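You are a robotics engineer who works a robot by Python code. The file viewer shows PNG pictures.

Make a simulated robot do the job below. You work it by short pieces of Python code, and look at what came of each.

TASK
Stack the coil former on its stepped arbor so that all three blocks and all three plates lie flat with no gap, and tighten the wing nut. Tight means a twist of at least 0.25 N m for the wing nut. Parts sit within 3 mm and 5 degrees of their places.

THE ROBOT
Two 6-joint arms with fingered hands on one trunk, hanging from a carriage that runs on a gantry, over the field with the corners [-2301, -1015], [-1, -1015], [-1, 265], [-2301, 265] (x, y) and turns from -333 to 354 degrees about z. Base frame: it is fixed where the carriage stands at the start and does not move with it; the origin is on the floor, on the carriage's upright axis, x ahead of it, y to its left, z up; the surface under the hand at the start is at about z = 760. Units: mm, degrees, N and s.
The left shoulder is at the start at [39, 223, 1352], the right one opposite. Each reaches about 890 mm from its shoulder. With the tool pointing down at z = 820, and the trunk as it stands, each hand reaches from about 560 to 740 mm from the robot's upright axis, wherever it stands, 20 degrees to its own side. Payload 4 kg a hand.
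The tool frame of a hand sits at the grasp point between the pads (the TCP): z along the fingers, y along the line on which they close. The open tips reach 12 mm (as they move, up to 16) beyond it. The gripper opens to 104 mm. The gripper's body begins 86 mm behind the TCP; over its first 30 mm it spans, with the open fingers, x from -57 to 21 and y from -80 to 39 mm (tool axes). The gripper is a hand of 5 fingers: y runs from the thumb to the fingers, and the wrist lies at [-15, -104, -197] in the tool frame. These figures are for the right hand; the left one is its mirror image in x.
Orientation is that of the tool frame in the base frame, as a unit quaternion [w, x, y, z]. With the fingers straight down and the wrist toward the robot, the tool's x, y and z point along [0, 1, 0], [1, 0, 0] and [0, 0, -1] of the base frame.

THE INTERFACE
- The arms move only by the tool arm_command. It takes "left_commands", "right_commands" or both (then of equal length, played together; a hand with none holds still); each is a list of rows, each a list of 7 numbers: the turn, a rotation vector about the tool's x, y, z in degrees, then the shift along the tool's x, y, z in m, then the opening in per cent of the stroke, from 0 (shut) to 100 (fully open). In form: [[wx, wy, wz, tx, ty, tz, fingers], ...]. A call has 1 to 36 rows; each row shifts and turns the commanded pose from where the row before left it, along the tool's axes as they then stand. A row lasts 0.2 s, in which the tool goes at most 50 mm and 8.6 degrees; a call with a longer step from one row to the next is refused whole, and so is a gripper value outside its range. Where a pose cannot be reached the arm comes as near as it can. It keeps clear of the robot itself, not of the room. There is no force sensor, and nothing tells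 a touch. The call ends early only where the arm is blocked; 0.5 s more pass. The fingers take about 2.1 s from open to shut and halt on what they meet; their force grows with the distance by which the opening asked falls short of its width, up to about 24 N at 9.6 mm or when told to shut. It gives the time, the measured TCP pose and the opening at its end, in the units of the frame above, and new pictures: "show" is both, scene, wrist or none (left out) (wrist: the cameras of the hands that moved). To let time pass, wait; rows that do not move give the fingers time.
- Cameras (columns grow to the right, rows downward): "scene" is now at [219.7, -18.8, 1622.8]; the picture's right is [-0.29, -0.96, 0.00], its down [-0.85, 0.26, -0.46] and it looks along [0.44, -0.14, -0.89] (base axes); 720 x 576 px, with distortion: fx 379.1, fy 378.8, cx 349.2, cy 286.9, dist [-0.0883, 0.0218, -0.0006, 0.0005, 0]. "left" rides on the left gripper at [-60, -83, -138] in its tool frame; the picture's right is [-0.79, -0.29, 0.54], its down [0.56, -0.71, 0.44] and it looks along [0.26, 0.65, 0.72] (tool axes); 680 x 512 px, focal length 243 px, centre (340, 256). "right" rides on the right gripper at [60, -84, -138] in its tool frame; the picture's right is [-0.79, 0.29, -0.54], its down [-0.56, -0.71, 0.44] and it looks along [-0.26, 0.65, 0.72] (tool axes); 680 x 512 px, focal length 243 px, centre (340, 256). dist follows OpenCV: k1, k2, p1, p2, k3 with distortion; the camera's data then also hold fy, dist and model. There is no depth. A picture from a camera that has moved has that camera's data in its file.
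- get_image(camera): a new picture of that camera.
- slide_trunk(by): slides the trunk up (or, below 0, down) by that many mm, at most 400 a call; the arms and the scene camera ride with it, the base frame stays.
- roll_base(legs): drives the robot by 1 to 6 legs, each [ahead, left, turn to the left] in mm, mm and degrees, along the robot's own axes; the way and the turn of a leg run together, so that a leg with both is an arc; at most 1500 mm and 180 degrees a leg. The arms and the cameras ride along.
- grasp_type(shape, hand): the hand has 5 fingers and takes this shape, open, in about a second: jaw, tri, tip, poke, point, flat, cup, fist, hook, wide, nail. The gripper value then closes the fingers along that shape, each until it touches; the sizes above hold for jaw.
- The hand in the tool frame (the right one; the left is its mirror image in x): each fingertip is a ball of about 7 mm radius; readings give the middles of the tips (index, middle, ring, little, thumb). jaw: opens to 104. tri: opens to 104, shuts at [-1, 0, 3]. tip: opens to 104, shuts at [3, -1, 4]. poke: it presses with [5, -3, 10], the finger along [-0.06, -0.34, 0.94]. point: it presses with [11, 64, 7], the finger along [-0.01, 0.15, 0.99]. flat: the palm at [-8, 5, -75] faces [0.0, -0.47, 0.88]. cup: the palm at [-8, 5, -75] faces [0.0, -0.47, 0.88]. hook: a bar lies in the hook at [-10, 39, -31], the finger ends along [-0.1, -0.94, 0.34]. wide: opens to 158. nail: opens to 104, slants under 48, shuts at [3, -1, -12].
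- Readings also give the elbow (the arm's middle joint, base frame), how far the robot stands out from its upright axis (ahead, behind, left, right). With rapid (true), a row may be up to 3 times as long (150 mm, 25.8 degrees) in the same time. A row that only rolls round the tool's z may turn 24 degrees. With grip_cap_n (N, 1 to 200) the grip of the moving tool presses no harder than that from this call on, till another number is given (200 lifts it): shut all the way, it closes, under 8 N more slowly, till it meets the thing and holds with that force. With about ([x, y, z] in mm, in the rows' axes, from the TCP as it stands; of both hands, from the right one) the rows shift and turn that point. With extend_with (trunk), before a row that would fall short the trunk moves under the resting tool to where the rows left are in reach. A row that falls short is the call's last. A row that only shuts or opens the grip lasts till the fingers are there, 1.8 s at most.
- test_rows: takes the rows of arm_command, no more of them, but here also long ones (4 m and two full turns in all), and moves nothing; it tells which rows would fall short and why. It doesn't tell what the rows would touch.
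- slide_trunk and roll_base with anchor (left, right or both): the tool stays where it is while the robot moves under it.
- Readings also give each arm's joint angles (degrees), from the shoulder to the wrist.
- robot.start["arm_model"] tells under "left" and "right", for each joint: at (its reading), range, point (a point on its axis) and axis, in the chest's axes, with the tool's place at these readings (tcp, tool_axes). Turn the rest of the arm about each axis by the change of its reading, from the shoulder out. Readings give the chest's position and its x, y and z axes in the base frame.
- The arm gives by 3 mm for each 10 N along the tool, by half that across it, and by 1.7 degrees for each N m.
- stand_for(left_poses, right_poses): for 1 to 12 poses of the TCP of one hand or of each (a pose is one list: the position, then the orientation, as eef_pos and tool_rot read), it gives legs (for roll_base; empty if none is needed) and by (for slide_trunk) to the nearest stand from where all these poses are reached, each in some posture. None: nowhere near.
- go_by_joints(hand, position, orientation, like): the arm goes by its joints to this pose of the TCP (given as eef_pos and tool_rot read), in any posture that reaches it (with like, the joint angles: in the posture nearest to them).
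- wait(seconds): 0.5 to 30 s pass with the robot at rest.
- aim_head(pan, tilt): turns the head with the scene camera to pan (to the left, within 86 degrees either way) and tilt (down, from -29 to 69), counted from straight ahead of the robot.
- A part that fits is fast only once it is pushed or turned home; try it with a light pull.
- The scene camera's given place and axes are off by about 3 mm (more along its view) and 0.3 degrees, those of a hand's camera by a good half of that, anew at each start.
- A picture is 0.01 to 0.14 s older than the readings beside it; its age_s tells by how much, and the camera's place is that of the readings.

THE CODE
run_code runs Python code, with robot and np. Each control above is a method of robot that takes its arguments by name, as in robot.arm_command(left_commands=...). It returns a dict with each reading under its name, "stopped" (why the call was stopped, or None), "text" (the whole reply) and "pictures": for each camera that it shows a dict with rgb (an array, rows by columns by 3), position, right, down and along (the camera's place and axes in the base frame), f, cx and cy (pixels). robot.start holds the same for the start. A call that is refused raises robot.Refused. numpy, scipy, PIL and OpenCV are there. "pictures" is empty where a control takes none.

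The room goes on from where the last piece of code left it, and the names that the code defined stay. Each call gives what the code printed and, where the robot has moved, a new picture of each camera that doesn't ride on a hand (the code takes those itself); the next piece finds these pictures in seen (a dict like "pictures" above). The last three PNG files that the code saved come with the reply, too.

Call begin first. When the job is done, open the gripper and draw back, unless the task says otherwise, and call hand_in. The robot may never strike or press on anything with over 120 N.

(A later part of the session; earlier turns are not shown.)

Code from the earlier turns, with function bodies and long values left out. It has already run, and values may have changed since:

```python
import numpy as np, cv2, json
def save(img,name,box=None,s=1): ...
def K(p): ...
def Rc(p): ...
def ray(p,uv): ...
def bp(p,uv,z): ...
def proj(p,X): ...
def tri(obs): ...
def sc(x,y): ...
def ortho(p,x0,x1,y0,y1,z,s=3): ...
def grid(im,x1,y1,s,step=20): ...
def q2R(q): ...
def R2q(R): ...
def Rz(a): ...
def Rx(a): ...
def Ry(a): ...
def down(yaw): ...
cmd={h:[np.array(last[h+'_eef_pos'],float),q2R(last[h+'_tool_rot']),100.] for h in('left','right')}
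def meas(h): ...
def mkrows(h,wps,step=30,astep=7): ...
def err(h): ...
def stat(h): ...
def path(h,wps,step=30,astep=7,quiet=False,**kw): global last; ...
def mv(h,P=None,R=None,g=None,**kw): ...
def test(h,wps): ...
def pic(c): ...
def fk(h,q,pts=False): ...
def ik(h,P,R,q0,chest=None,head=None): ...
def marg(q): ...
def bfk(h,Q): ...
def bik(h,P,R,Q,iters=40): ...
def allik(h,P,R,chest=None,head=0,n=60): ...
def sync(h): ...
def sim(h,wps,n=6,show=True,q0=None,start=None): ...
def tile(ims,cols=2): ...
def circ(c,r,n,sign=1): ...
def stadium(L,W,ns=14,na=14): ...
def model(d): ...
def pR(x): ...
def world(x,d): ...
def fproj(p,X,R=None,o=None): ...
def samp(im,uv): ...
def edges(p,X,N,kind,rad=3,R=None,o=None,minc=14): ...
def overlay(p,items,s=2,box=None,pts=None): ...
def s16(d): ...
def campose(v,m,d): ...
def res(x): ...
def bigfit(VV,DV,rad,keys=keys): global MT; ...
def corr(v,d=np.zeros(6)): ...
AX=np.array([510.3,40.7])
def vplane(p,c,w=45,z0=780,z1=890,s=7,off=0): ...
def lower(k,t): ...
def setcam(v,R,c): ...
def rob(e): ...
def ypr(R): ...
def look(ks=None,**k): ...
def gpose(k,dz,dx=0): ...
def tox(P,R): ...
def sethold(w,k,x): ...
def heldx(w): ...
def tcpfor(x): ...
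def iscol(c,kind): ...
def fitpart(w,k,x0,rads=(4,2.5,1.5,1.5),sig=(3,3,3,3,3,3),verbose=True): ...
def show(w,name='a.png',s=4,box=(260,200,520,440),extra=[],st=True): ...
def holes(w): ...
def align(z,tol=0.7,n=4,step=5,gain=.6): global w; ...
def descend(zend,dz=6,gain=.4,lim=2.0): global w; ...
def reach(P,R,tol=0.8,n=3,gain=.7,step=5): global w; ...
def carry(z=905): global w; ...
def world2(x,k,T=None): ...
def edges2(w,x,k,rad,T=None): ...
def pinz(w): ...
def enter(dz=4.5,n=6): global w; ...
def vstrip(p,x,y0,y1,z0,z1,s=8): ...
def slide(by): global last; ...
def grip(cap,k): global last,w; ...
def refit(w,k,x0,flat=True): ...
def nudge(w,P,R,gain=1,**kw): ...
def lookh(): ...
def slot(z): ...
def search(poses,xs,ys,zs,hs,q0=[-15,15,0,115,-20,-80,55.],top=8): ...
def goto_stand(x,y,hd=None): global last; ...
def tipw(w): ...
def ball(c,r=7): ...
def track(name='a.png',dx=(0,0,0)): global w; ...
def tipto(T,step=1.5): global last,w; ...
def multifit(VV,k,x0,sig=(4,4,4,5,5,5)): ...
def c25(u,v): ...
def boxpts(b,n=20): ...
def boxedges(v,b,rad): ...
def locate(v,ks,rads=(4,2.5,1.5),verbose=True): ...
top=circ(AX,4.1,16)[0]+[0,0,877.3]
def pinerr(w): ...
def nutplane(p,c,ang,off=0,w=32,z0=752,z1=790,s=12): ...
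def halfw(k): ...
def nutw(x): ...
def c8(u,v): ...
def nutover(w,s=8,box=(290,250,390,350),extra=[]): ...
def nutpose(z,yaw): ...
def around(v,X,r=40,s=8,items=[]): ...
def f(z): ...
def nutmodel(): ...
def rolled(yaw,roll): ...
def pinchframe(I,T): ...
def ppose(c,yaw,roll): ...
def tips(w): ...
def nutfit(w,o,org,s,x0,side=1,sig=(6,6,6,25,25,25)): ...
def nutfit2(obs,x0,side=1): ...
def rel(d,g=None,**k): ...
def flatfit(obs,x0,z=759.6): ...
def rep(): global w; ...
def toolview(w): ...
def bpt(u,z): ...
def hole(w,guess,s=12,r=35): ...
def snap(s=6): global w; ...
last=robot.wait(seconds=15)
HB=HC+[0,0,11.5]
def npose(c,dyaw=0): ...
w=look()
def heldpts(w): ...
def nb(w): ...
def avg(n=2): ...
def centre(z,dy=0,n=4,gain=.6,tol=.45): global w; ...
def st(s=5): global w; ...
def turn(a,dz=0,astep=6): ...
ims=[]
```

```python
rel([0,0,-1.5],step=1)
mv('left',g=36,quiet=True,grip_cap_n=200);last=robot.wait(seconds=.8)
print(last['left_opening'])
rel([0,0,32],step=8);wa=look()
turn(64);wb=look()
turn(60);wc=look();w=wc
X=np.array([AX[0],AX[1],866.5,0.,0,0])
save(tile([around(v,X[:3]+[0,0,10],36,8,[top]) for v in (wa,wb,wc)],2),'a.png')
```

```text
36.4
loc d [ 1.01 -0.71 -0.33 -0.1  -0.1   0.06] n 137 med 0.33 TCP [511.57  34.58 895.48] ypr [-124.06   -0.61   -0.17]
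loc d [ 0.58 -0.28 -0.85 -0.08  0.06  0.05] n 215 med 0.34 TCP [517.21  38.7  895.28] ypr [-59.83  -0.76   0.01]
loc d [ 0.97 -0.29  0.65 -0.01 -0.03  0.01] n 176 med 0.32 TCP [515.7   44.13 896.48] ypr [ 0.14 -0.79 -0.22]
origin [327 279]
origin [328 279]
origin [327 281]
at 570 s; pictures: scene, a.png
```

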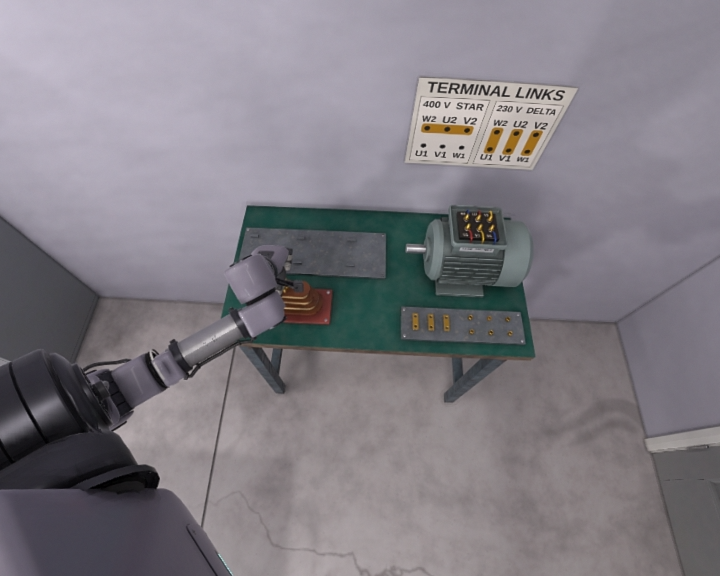

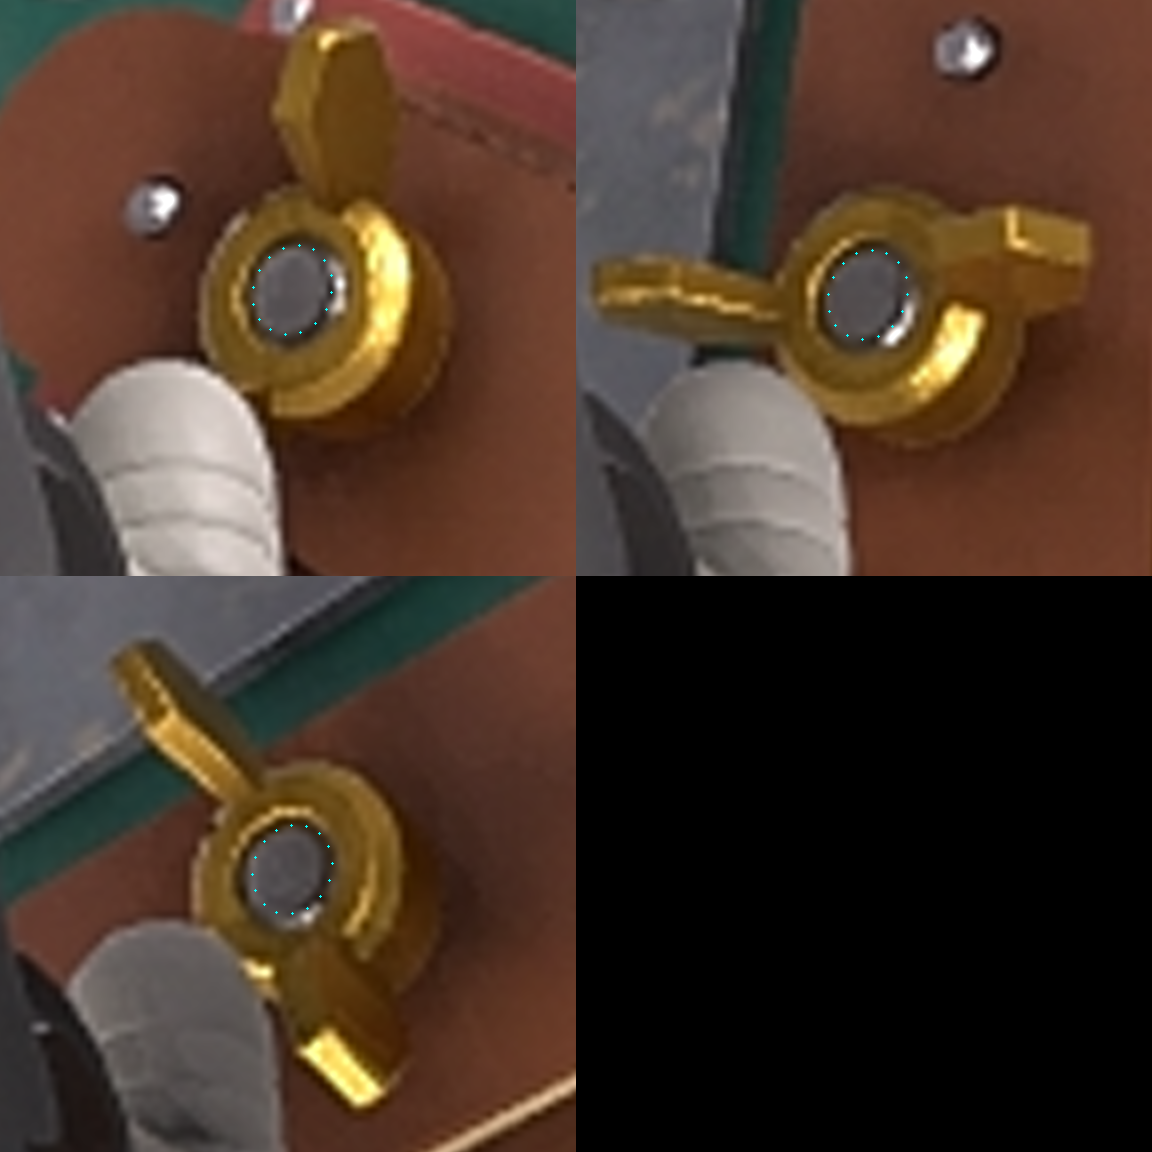

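```python
th=np.linspace(0,2*np.pi,32,endpoint=False)
def ring(r,z): return np.c_[r*np.cos(th),r*np.sin(th),np.full(32,z)]
HUB=np.vstack([ring(10.2,0),ring(10.2,8),ring(8.2,11)])
WP=[(8.5,11),(13.2,21.6),(20.7,23.3),(24.4,17.3),(19.6,7.4),(9.5,2.5)]
WING=[np.array([(s*r,t,z) for r,z in WP for t in(-1.8,1.8)]) for s in(1,-1)]
def silh(v,x,org,n,S=4):
    im=np.zeros((n*S,n*S),np.uint8);R=Rz(x[3])
    for B in [HUB]+WING:
        u=(fproj(v,B@R.T+x[:3])-org+.5)*S-.5
        cv2.fillConvexPoly(im,cv2.convexHull((u*16).astype(np.int32)),255,cv2.LINE_AA,4)
    return cv2.resize(im,(n,n),interpolation=cv2.INTER_AREA)/255.
def gold(v,org,n):
    c=v['rgb'][org[1]:org[1]+n,org[0]:org[0]+n].astype(float)+1;r,g,b=c.transpose(2,0,1)
    h=(g-b)/np.maximum(r-b,1);s=(r-b)/r
    m=np.clip((h-.36)/.14,0,1)*np.clip((s-.35)/.2,0,1)*(r>=g-2)
    ign=(np.abs(s)<.3)&(np.abs(g-r)/r<.25)
    return m,~ign
from scipy.optimize import minimize
def nfit(vs,z0,y0=None,n=110,show=False):
    D=[]
    for v in vs:
        org=(fproj(v,np.array([[AX[0],AX[1],z0+12]]))[0]-n/2).astype(int);org=np.clip(org,0,[680-n,512-n]);D.append((v,org)+gold(v,org,n))
    def c(p): return sum((((silh(v,np.array([AX[0],AX[1],p[0],p[1]]),org,n)-m)**2)*k).sum() for v,org,m,k in D)
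    ys=np.arange(0,180,6.) if y0 is None else y0+np.arange(-18,19,6.)
    y=ys[np.argmin([c([z0,y]) for y in ys])]
    r=minimize(c,[z0,y],method='Nelder-Mead',options=dict(initial_simplex=[[z0,y],[z0+1,y],[z0,y+3]],xatol=.03,fatol=.03))
    if show: return r.x,[cv2.resize((np.dstack([m,silh(v,np.array([AX[0],AX[1],*r.x]),org,n),~k*.5])*255).astype(np.uint8),None,fx=4,fy=4) for v,org,m,k in D]
    return r.x
x,i3=nfit([wa,wb,wc],866,show=True);print(x,[nfit([v],866) for v in (wa,wb,wc)])
save(tile(i3,3),'a.png')
rel([0,0,45],step=15)
last=robot.grasp_type(shape='poke',hand='left');cmd['left'][2]=100
last=robot.wait(seconds=1)
print(last['left_fingertips'],last['left_opening'])
w=look();save(overlay(w,[tips(w)],2),'b.png')
```

```text
[867.95   5.31] [array([867.08,   7.65]), array([867.64,   5.1 ]), array([868.96,   4.52])]
[[-5.8, -0.3, 3.0], [10.0, -3.8, -47.1], [26.3, -6.4, -54.9], [42.5, -9.7, -62.6], [-5.9, -2.3, -41.5]] 0.0
loc d [ 0.65 -0.29 -0.58 -0.09  0.02  0.04] n 181 med 0.34 TCP [515.17  44.69 940.26] ypr [-0.01 -0.68 -0.15]
at 574 s; pictures: scene, a.png, b.png
```

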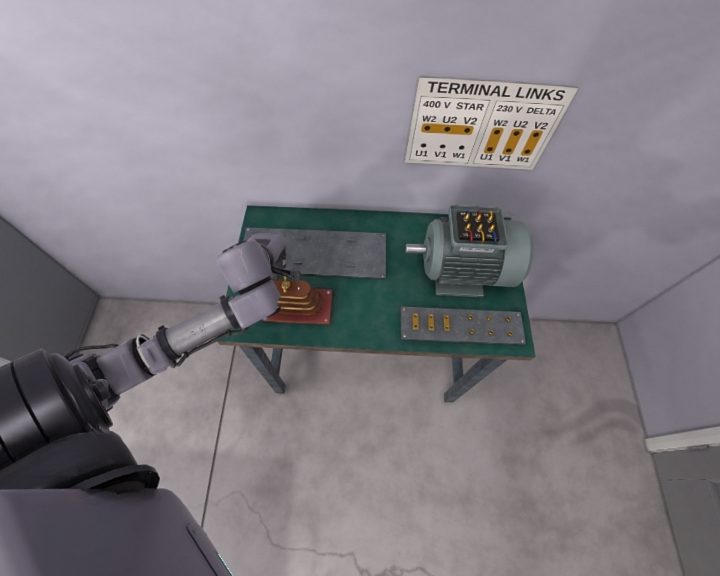

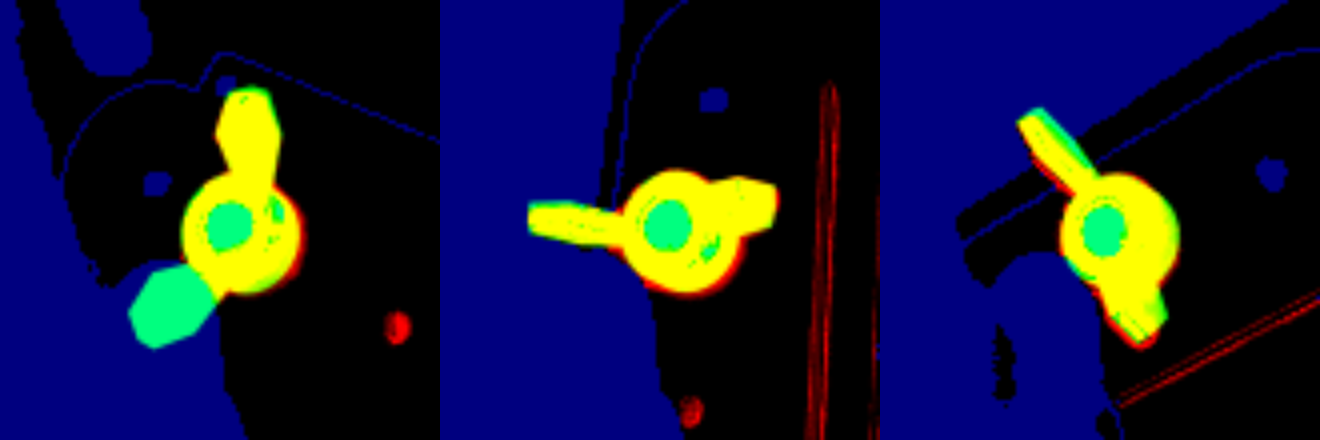

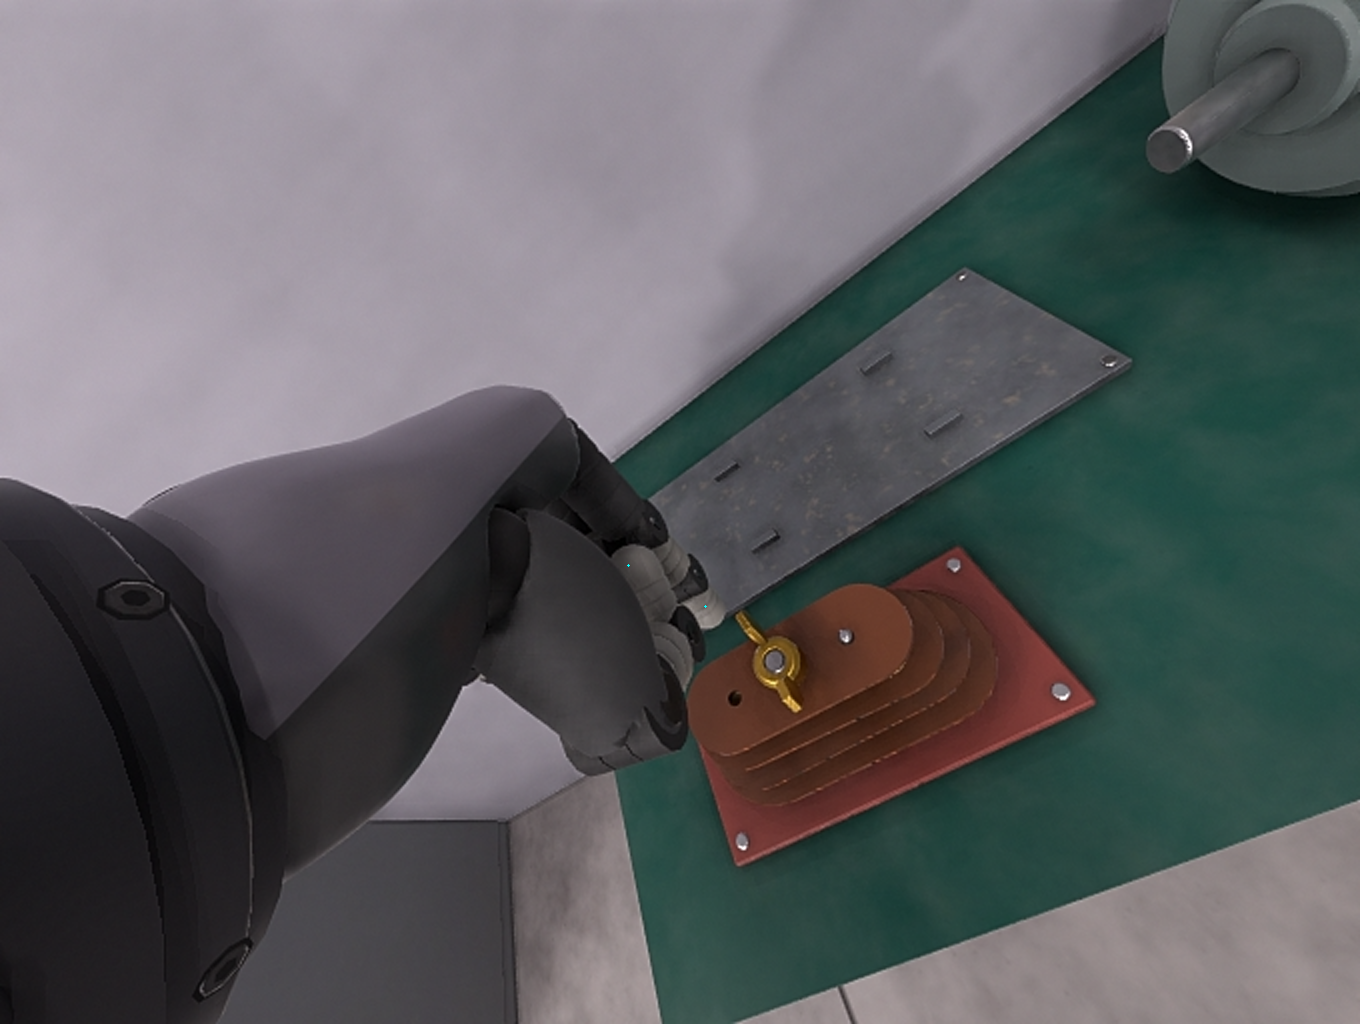

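```python
FI=np.array([-5.8,-0.3,3.0]);RP=down(-15)
OFF=np.array([-.4,-.8,-.5])
def fp(a,z,r=20.):
    c=np.array([AX[0]+r*np.cos(np.radians(a)),AX[1]+r*np.sin(np.radians(a)),z]);return (c-RP@FI+OFF,RP,100)
def fpos(w):
    c=tipw(w)-[AX[0],AX[1],0];return np.array([np.degrees(np.arctan2(c[1],c[0])),np.hypot(c[0],c[1]),c[2]])
ims=[];LOG=[]
def sp(y0=None,z0=866,s=5):
    global w
    w=look(verbose=False);x=nfit([w],z0,y0);f=fpos(w)
    print('cmdA',round(ANG,1),'finger',f,'nut z,yaw',x,'lag',cmd['left'][0]-w['P'],'tip',last['left_fingertips'][0]);LOG.append((ANG,f,x))
    ims.append(around(w,[AX[0],AX[1],875],50,s,[tipw(w)]));return x
ANG=65.
path('left',[fp(ANG,905),],step=12,quiet=True);path('left',[fp(ANG,882)],step=5,quiet=True)
sp(5)
def spin(da,z1,st=15,r=20.):
    global ANG,ZF
    n=int(np.ceil(abs(da)/st));ok=path('left',[fp(ANG+da*i/n,ZF+(z1-ZF)*i/n,r) for i in range(1,n+1)],quiet=True);ANG+=da;ZF=z1;return ok
ZF=882.
spin(-90,882,10);sp(ANG-28)
spin(-120,881.5,12);sp(ANG-28)
save(tile(ims,2),'a.png')
```

```text
cmdA 65.0 finger [ 64.5   21.05 882.64] nut z,yaw [867.99   5.34] lag [-0.98 -1.69 -1.12] tip [-5.8, -0.3, 3.0]
origin [333 245]
cmdA -25.0 finger [-21.48  20.28 881.63] nut z,yaw [867.82 -39.71] lag [-1.13 -1.84 -0.11] tip [-5.8, -0.3, 3.0]
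origin [314 282]
cmdA -145.0 finger [-138.07   18.41  880.7 ] nut z,yaw [ 868.54 -160.83] lag [-1.58 -0.27 -1.08] tip [-5.7, 1.2, 4.4]
origin [285 253]
at 581 s; pictures: scene, a.png
```

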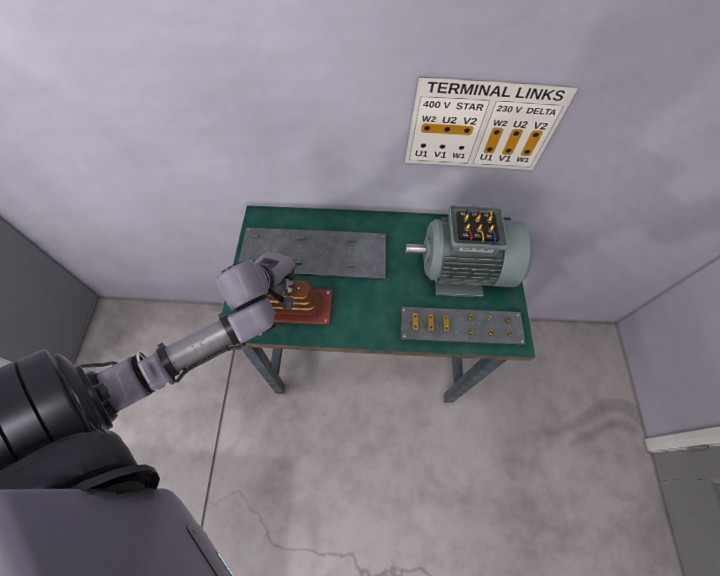

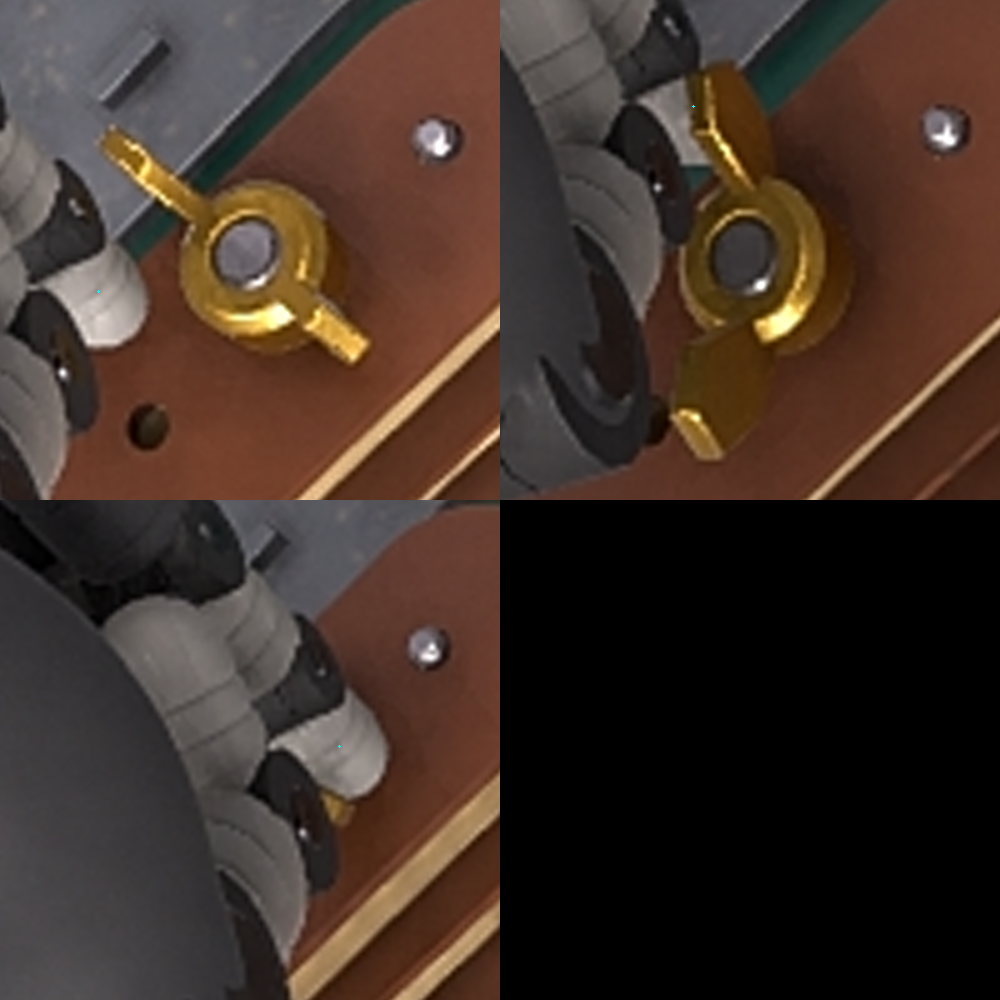

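```python
ims=[]
def lagA():
    global w
    w=look(verbose=False);f=fpos(w);d=(f[0]-ANG+180)%360-180
    print('cmdA',ANG,'finger lag deg',round(d,1),'r,z',f[1:],'tip',last['left_fingertips'][0]);return d
def run(target,pitch=1.5,stp=90,lim=14):
    while ANG>target+1e-6:
        da=max(-stp,target-ANG)
        if not spin(da,ZF+pitch*da/360,12): return False
        if lagA()>lim: return False
    return True
ok=run(-385);x=sp(ANG-20)
if ok:
    ok=run(-745);x=sp(ANG-20)
save(tile(ims,2),'a.png')
```

```text
cmdA -235.0 finger lag deg 6.9 r,z [ 23.82 883.78] tip [-4.7, -4.5, 1.6]
cmdA -325.0 finger lag deg 1.6 r,z [ 24.11 882.15] tip [-4.5, 1.3, 2.5]
cmdA -385.0 finger lag deg 1.5 r,z [ 23.19 880.31] tip [-6.7, 2.4, 3.6]
cmdA -385.0 finger [-23.62  23.2  880.34] nut z,yaw [ 866.41 -396.02] lag [-1.13 -1.53 -0.93] tip [-6.7, 2.4, 3.6]
origin [313 282]
cmdA -475.0 finger lag deg 10.6 r,z [ 21.29 881.85] tip [-6.7, 2.4, 3.6]
cmdA -565.0 finger lag deg 7.5 r,z [ 18.06 881.7 ] tip [-6.0, 0.1, 3.1]
cmdA -655.0 finger lag deg -4.2 r,z [ 20.59 880.2 ] tip [-6.3, 1.9, 3.7]
cmdA -745.0 finger lag deg 7.1 r,z [ 25.72 879.74] tip [-5.8, 4.9, 4.2]
cmdA -745.0 finger [-17.92  25.75 879.7 ] nut z,yaw [ 865.12 -750.78] lag [-1.72 -2.66 -2.4 ] tip [-5.8, 4.9, 4.2]
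origin [315 282]
at 595 s; pictures: scene, a.png
```

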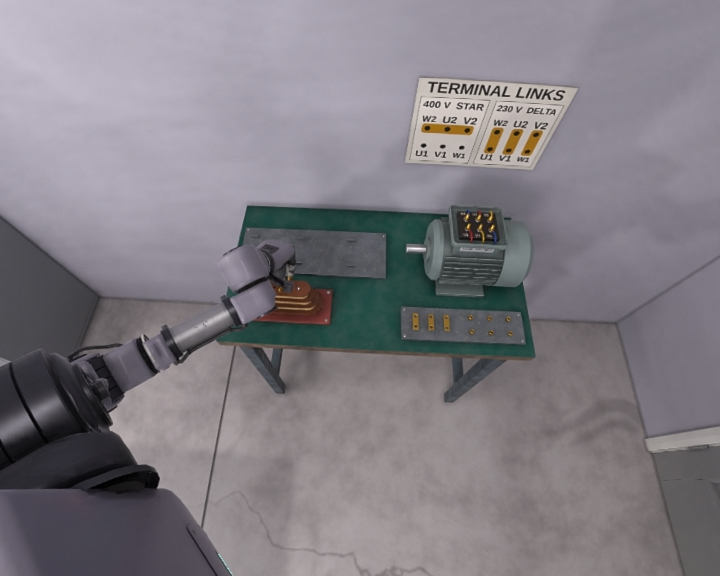

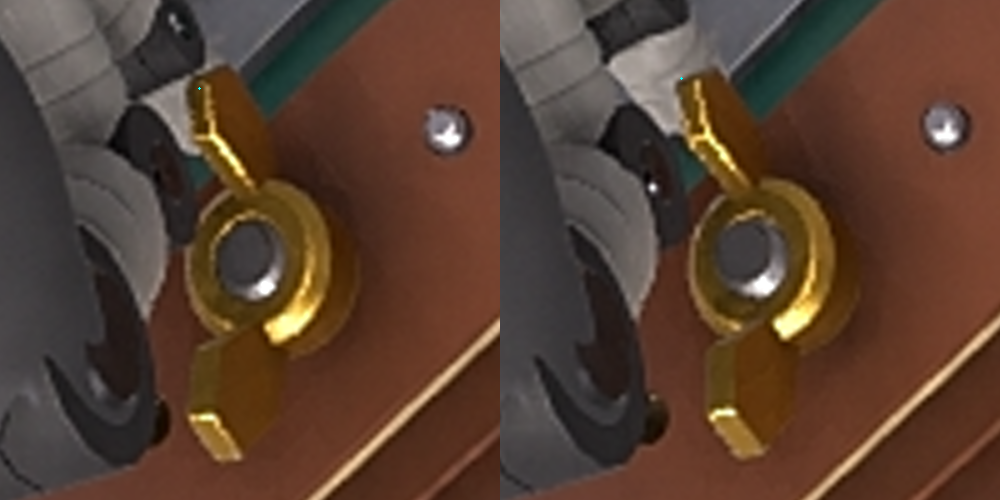

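```python
ims=[]
def spin(da,z1,st=15,r=19.):
    global ANG,ZF
    n=int(np.ceil(abs(da)/st));ok=path('left',[fp(ANG+da*i/n,ZF+(z1-ZF)*i/n,r) for i in range(1,n+1)],quiet=True);ANG+=da;ZF=z1;return ok
OFF=np.array([-1.3,-1.2,-.8])
def run(target,pitch=1.5,stp=90,lim=16):
    while ANG>target+1e-6:
        da=max(-stp,target-ANG)
        spin(20,ZF,10)
        if not spin(da-20,ZF+pitch*da/360,12): return False
        if lagA()>lim: return False
    return True
ok=run(-1105);x=sp(ANG-20,864)
save(tile(ims,1),'a.png')
```

```text
cmdA -835.0 finger lag deg 8.3 r,z [ 18.67 879.65] tip [-5.6, 1.5, 4.4]
cmdA -925.0 finger lag deg 4.5 r,z [ 24.09 884.28] tip [-5.5, -5.1, 0.3]
cmdA -1015.0 finger lag deg 11.6 r,z [ 20.12 881.98] tip [-4.5, -2.3, 2.6]
cmdA -1105.0 finger lag deg 6.4 r,z [ 18.91 881.23] tip [-4.8, 0.1, 3.0]
cmdA -1105.0 finger [-18.63  18.91 881.19] nut z,yaw [  863.35 -1120.06] lag [-1.34 -2.33 -4.49] tip [-4.8, 0.1, 3.0]
origin [313 280]
at 609 s; pictures: scene, a.png
```

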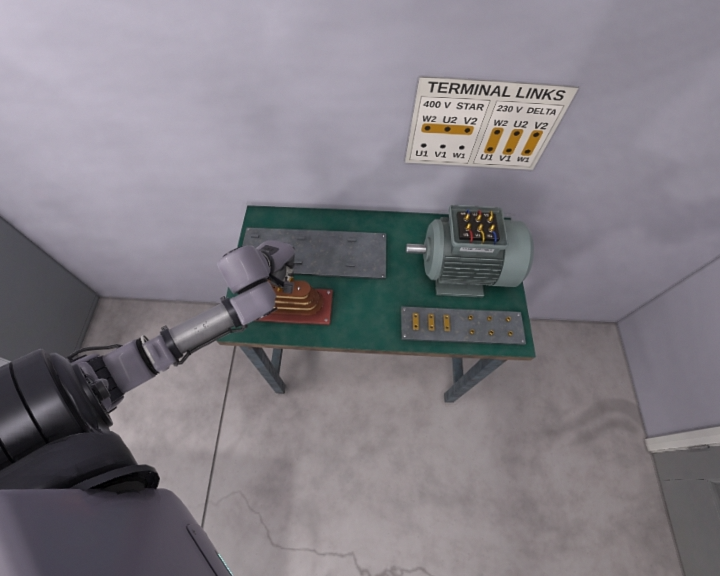

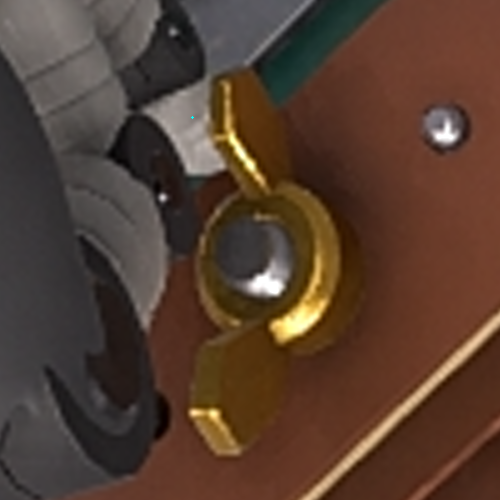

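```python
ims=[]
spin(35,ZF,8);sp(-1120,864)
spin(30,ZF,8);sp(-1120,864)
save(tile(ims,2),'a.png');print(cmd['left'][0],last['left_eef_pos'],ZF)
```

```text
cmdA -1070.0 finger [ 13.52  19.54 880.45] nut z,yaw [  863.95 -1119.5 ] lag [-0.92 -1.62 -3.75] tip [-4.8, 0.1, 3.0]
origin [324 270]
cmdA -1040.0 finger [ 42.33  20.08 882.07] nut z,yaw [  863.71 -1119.86] lag [-0.92 -1.65 -5.36] tip [-4.8, 0.1, 3.0]
origin [331 256]
[525.35  57.24 879.7 ] [525.0, 58.9, 885.1] 877.5
at 611 s; pictures: scene, a.png
```

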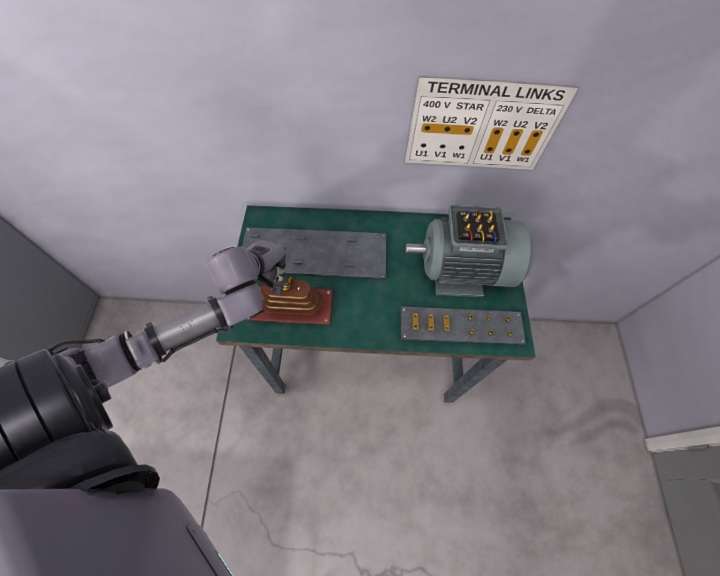

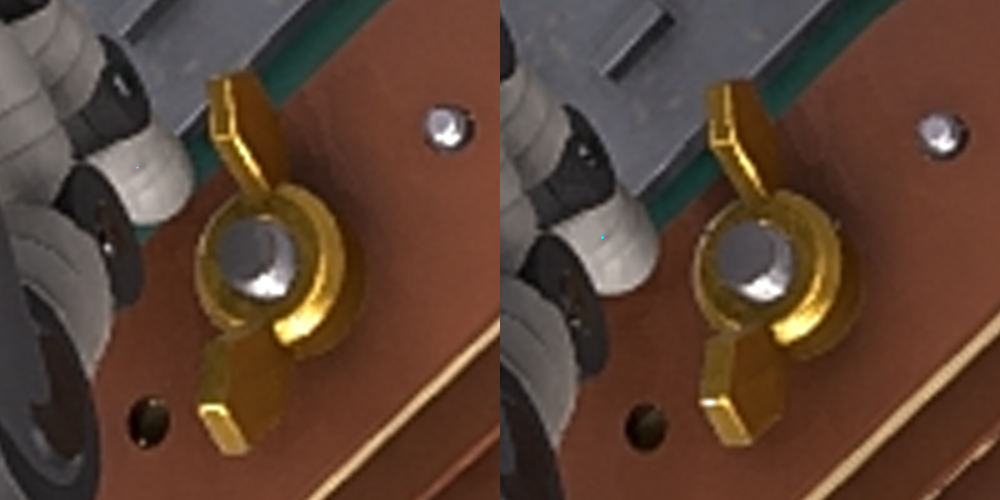

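```python
ims=[]
OFF=np.array([-1.0,-1.5,-4.7])
spin(-30,877.5,10);lagA()
spin(-35,877.5,10);lagA()
ok=run(-1285,stp=60,lim=15)
print(ok,ANG,cmd['left'][0]-w['P'])
save(around(w,[AX[0],AX[1],875],50,6,[tipw(w)]),'a.png')
```

```text
cmdA -1070.0 finger lag deg 1.8 r,z [ 19.82 876.29] tip [-4.8, 0.1, 3.0]
cmdA -1105.0 finger lag deg 6.2 r,z [ 19.9  877.51] tip [-4.8, 0.1, 3.0]
cmdA -1165.0 finger lag deg 11.9 r,z [ 19.97 875.8 ] tip [-6.1, 1.6, 4.5]
cmdA -1225.0 finger lag deg 3.3 r,z [ 18.86 878.06] tip [-5.1, -0.7, 2.7]
cmdA -1285.0 finger lag deg 16.8 r,z [ 16.15 877.51] tip [-4.4, 1.2, 4.3]
False -1285.0 [-0.41  5.13 -6.7 ]
origin [293 237]
at 622 s; pictures: scene, a.png
```

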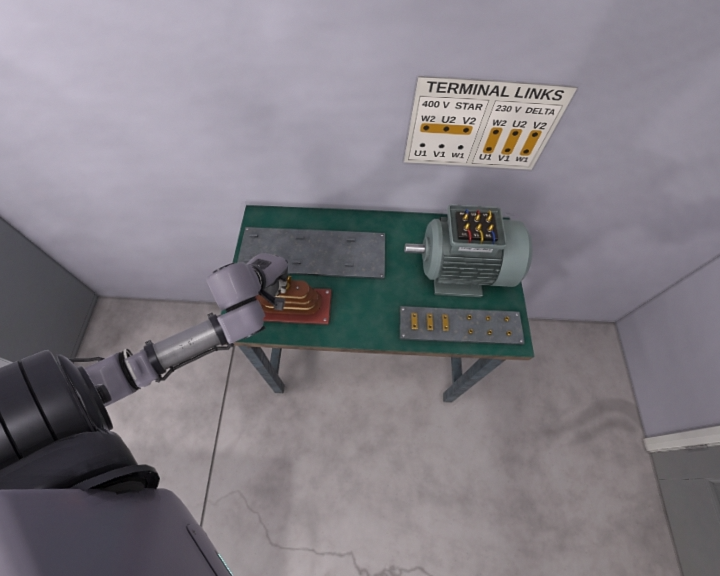

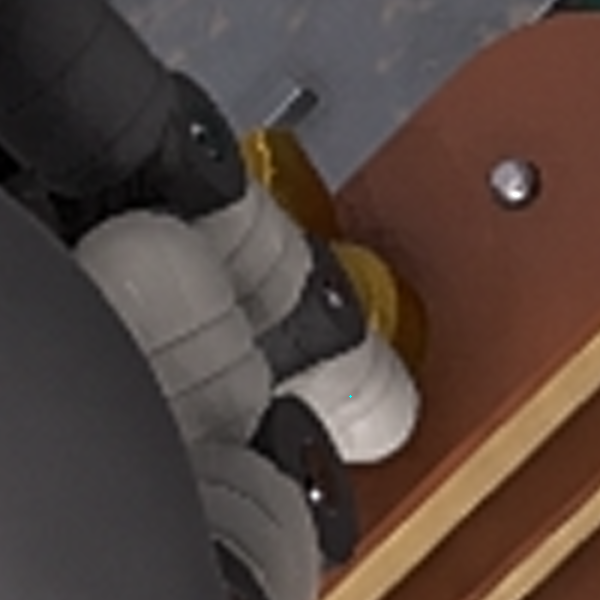

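```python
ims=[]
print(nfit([w],862.5,-1298))
spin(45,ZF,9);lagA();print(cmd['left'][0]-w['P'])
rel([0,0,35],step=8);w=look();print(cmd['left'][0]-w['P']);print(nfit([w],862.5))
ims.append(around(w,[AX[0],AX[1],875],50,6,[]))
rel([10,30,0],step=10);w=look();print(cmd['left'][0]-w['P']);print(nfit([w],862.5))
ims.append(around(w,[AX[0],AX[1],875],50,6,[]))
save(tile(ims,2),'a.png')
```

```text
[  864.77 -1288.49]
cmdA -1240.0 finger lag deg -4.5 r,z [ 20.49 879.57] tip [-5.3, -2.1, 1.6]
[-0.7  -1.59 -6.12]
loc d [-0.25 -0.72  0.11 -0.17  0.04  0.04] n 226 med 0.31 TCP [495.37  39.71 914.6 ] ypr [-14.77   0.16  -0.26]
[-2.14 -1.49 -4.55]
[862.51 146.24]
origin [308 257]
loc d [ 0.73  0.01 -0.   -0.08 -0.03  0.08] n 234 med 0.33 TCP [505.93  68.86 914.16] ypr [-14.61   0.21  -0.12]
[-2.69 -0.63 -4.11]
[863.19 146.43]
origin [339 241]
at 626 s; pictures: scene, a.png
```

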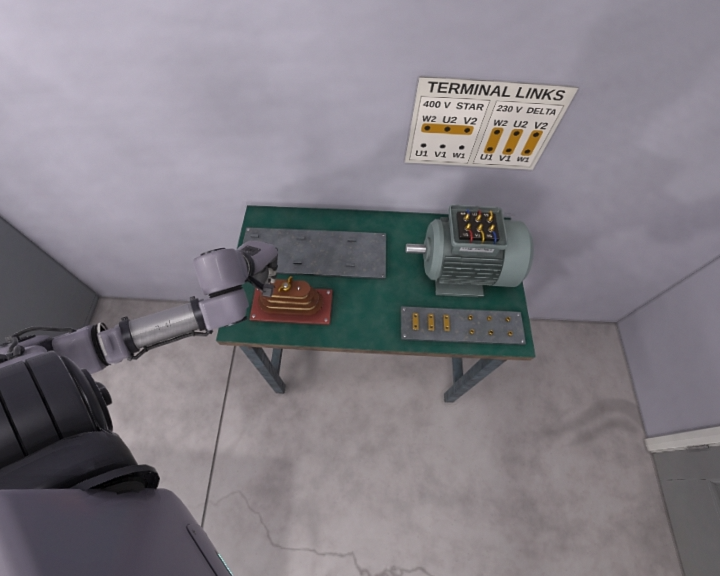

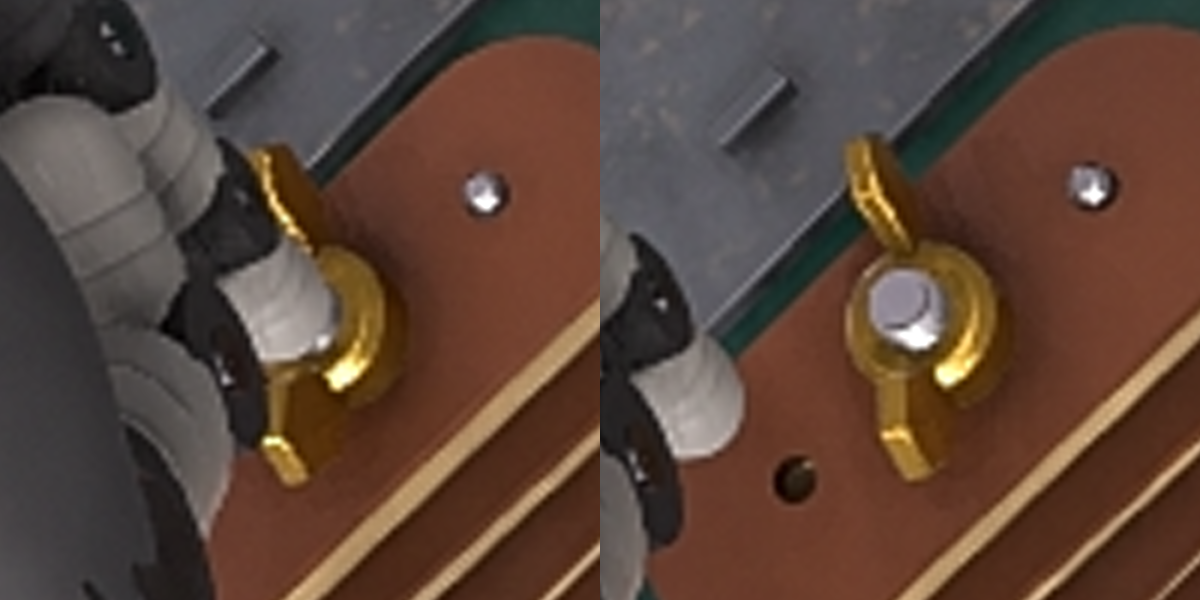

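```python
NY=-33.7
def wingpose(ny,along,off,z):
    R=down(ny);c=np.array([AX[0],AX[1],z])+Rz(ny)@[along,off,0];return c-R@FI,R
sync('left')
P,R=wingpose(NY,19,15,905);mv('left',P,R,100,step=10,astep=5,quiet=True);w=look()
P,R=wingpose(NY,19,15,876.5);nudge(w,P,R,step=5,quiet=True);w=look();reach(P,R,n=2,tol=1.)
def wl(w,ny=None):
    ny=NY if ny is None else ny
    return Rz(-ny)@(w['P']-[AX[0],AX[1],0]+w['R']@FI)
def cl(): return Rz(-NY)@(cmd['left'][0]-[AX[0],AX[1],0]+cmd['left'][1]@FI)
T=[];ims=[]
def meas1():
    global w
    w=look(verbose=False);x=nfit([w],862.5,NY if not T else T[-1][3]);a=wl(w);c=cl()
    rd=Rz(-NY)@(np.array(last['left_eef_pos'])-cmd['left'][0])
    T.append((c[1],a[1],x[0],x[1]));print('cmd %.1f hand'%c[1],a,'lag %.2f'%(a[1]-c[1]),'rd %.2f'%rd[1],'nut',x,'tip',last['left_fingertips'][0],'ypr',ypr(w['R']))
meas1()
for i in range(8):
    rel(Rz(NY)@[0,-1.2,0]);meas1()
save(around(w,[AX[0],AX[1],875],50,8,[tipw(w)]),'a.png')
```

```text
loc d [ 0.21 -0.2   0.16 -0.05  0.05  0.05] n 184 med 0.29 TCP [538.85  48.04 907.37] ypr [-33.81   0.34   0.01]
loc d [ 0.11  0.37 -1.01 -0.07  0.07  0.08] n 200 med 0.28 TCP [537.04  47.5  881.27] ypr [-33.64   0.12   0.35]
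loc d [ 0.37  0.42 -0.07 -0.06  0.02  0.07] n 202 med 0.25 TCP [537.01  47.45 878.8 ] ypr [-33.71  -0.33  -0.09]
loc d [ 1.02 -0.36  0.1  -0.08 -0.1   0.03] n 196 med 0.28 TCP [538.52  47.58 879.64] ypr [-33.72  -0.33  -0.13]
cmd 14.3 hand [ 19.37  15.59 876.64] lag 1.29 rd 0.08 nut [863.4  -33.72] tip [-5.3, -2.1, 1.6] ypr [-33.72  -0.33  -0.13]
cmd 13.1 hand [ 19.05  14.11 876.65] lag 1.01 rd 0.61 nut [863.36 -33.98] tip [-5.3, -2.1, 1.6] ypr [-33.68  -0.25  -0.12]
cmd 11.9 hand [ 18.95  12.68 876.94] lag 0.78 rd 0.45 nut [863.39 -33.87] tip [-5.3, -2.1, 1.6] ypr [-33.75  -0.32  -0.09]
cmd 10.7 hand [ 18.43  11.35 876.59] lag 0.64 rd -0.73 nut [863.43 -33.71] tip [-5.3, -2.1, 1.6] ypr [-33.64  -0.3   -0.1 ]
cmd 9.5 hand [ 19.36  10.42 876.59] lag 0.92 rd 0.03 nut [862.7  -33.81] tip [-5.3, -2.1, 1.6] ypr [-33.7   -0.25  -0.04]
cmd 8.3 hand [ 19.1    9.03 876.29] lag 0.72 rd -0.69 nut [863.61 -33.51] tip [-5.3, -2.1, 1.6] ypr [-33.69  -0.19  -0.15]
cmd 7.1 hand [ 19.83   8.34 876.32] lag 1.23 rd 0.23 nut [863.29 -33.47] tip [-5.3, -2.1, 1.6] ypr [-33.7   -0.29  -0.08]
cmd 5.9 hand [ 19.06   7.18 876.75] lag 1.28 rd 0.33 nut [863.13 -34.04] tip [-5.3, -2.1, 1.6] ypr [-33.7   -0.35  -0.07]
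cmd 4.7 hand [ 19.9    4.65 876.82] lag -0.05 rd -1.91 nut [862.56 -34.43] tip [-6.5, 2.8, 4.6] ypr [-33.69  -0.27  -0.04]
origin [319 275]
at 635 s; pictures: scene, a.png
```

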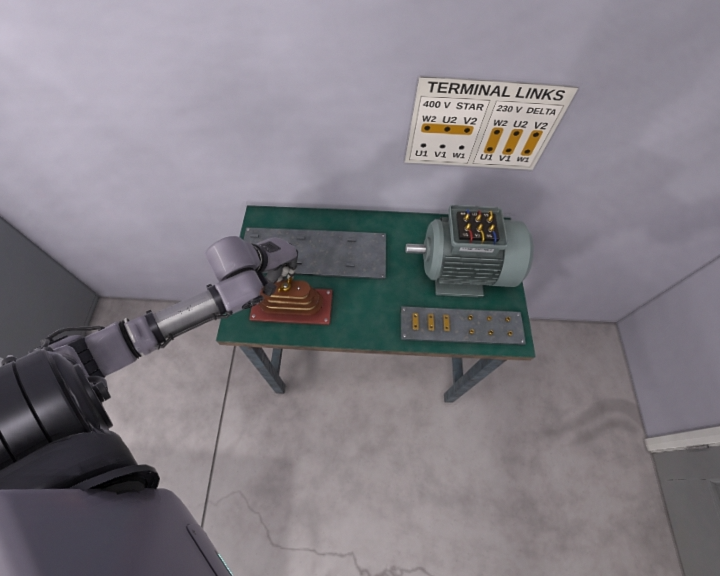

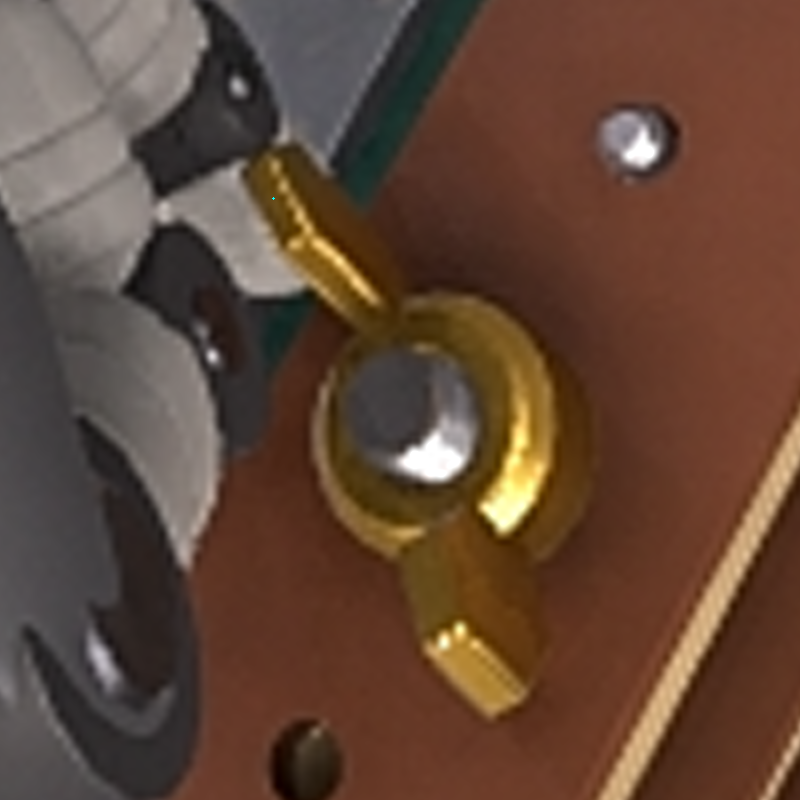

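```python
rel(Rz(NY)@[-2,0,0]);meas1()
for i in range(8):
    rel(Rz(NY)@[0,-1.2,0]);meas1()
    if T[-1][1]-T[-1][0]>5: break
save(around(w,[AX[0],AX[1],875],50,8,[tipw(w)]),'a.png')
```

```text
cmd 4.7 hand [ 17.47   4.53 876.38] lag -0.18 rd -1.44 nut [862.61 -34.49] tip [-4.8, -0.4, 2.7] ypr [-33.62  -0.2   -0.08]
cmd 3.5 hand [ 17.22   4.04 876.43] lag 0.53 rd -0.71 nut [862.58 -34.62] tip [-5.3, -1.5, 2.6] ypr [-33.65  -0.18  -0.03]
cmd 2.3 hand [ 17.37   3.66 876.69] lag 1.35 rd 0.40 nut [862.22 -34.46] tip [-5.3, -1.5, 2.6] ypr [-33.63  -0.2    0.06]
cmd 1.1 hand [ 17.37   3.29 876.91] lag 2.19 rd 2.32 nut [862.15 -34.64] tip [-5.3, -1.5, 2.6] ypr [-33.59  -0.15   0.1 ]
cmd -0.1 hand [ 16.82   2.54 877.06] lag 2.63 rd 0.83 nut [862.5 -36.8] tip [-5.0, 0.5, 3.0] ypr [-33.59  -0.18   0.06]
cmd -1.3 hand [ 16.84   2.45 877.11] lag 3.75 rd 1.95 nut [862.6  -36.96] tip [-5.0, 0.5, 3.0] ypr [-33.59  -0.17   0.06]
cmd -2.5 hand [ 16.95   0.9  877.05] lag 3.39 rd 3.26 nut [862.57 -41.25] tip [-5.0, 0.5, 3.0] ypr [-33.6   -0.2    0.07]
cmd -3.7 hand [ 16.93   0.26 876.66] lag 3.96 rd 3.93 nut [862.37 -42.7 ] tip [-5.0, 0.5, 3.0] ypr [-33.65  -0.25   0.12]
cmd -4.9 hand [ 16.48  -1.37 877.01] lag 3.52 rd 3.64 nut [862.48 -47.3 ] tip [-5.0, 0.5, 3.0] ypr [-33.69  -0.17   0.07]
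origin [310 275]
at 639 s; pictures: scene, a.png
```

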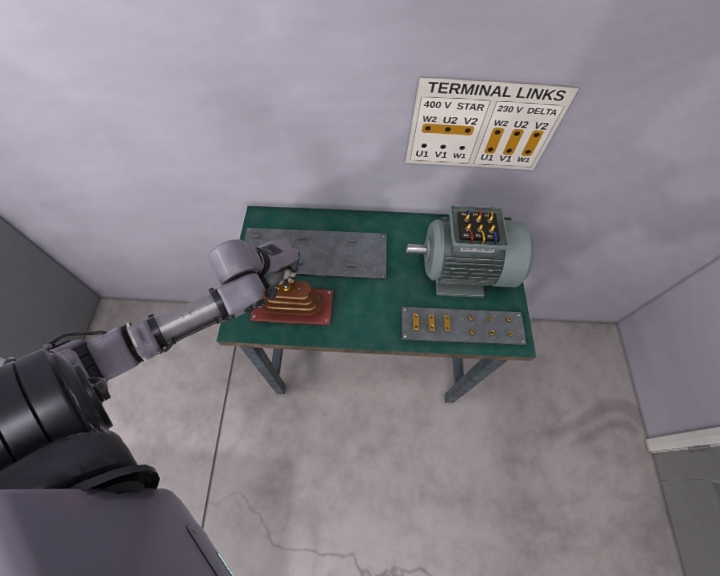

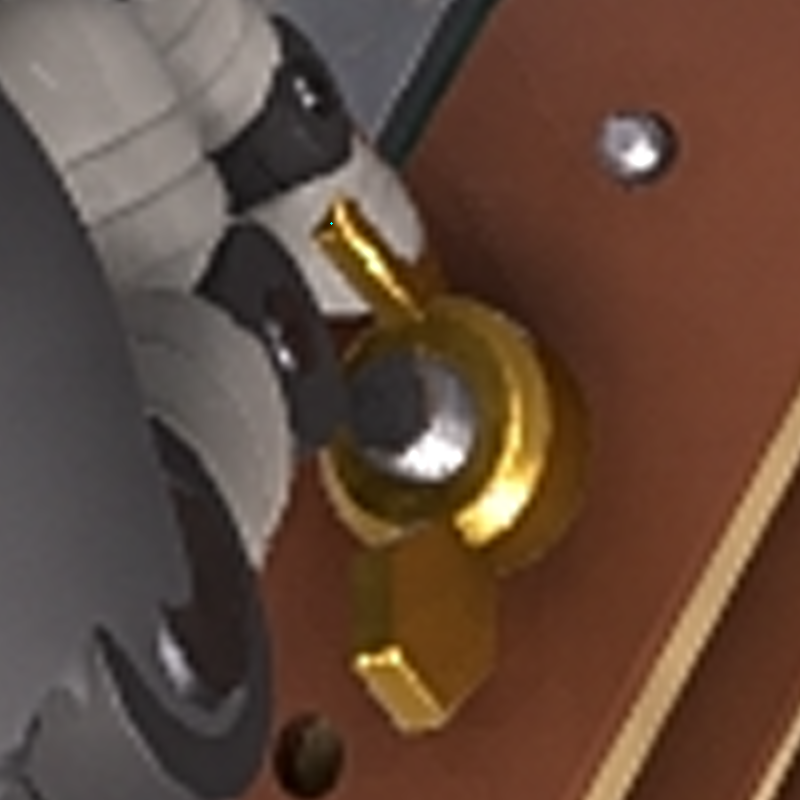

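```python
for i in range(3):
    rel(Rz(NY)@[0,4,0],step=2);meas1()
rel([0,0,45],step=8)
last=robot.grasp_type(shape='tip',hand='left');cmd['left'][2]=100
mv('left',g=27,quiet=True);last=robot.wait(seconds=1)
F=np.array(last['left_fingertips']);print(F,last['left_opening'])
PC,PF=pinchframe(F[0],F[4]);print(PC,PF)
w=look();x=nfit([w],862.5);print(x)
save(around(w,[AX[0],AX[1],875],70,6,[tips(w)]),'a.png')
```

```text
cmd -0.9 hand [ 17.08  -0.77 876.79] lag 0.12 rd -0.31 nut [862.26 -47.02] tip [-5.0, 0.5, 3.0] ypr [-33.67  -0.22   0.03]
cmd 3.1 hand [ 17.23   2.19 876.76] lag -0.92 rd -1.45 nut [862.37 -47.42] tip [-5.0, -0.9, 3.2] ypr [-33.67  -0.24  -0.04]
cmd 7.1 hand [ 17.47   7.76 876.  ] lag 0.65 rd -0.13 nut [863.22 -46.33] tip [-5.0, -0.9, 3.2] ypr [-33.67  -0.3   -0.17]
[[ -7.   19.9   4.5]
 [ 10.   -3.8 -47.1]
 [ 26.3  -6.4 -54.9]
 [ 42.5  -9.7 -62.6]
 [  0.  -21.8   2.2]] 29.6
[-3.5  -0.95  3.35] [[ 0.99 -0.17  0.01]
 [ 0.17  0.98 -0.05]
 [ 0.    0.05  1.  ]]
loc d [ 0.38 -0.04 -1.44 -0.09  0.02  0.07] n 198 med 0.34 TCP [531.6   41.7  924.27] ypr [-33.7   -0.21  -0.07]
[863.68 133.28]
origin [326 263]
at 648 s; pictures: scene, a.png
```

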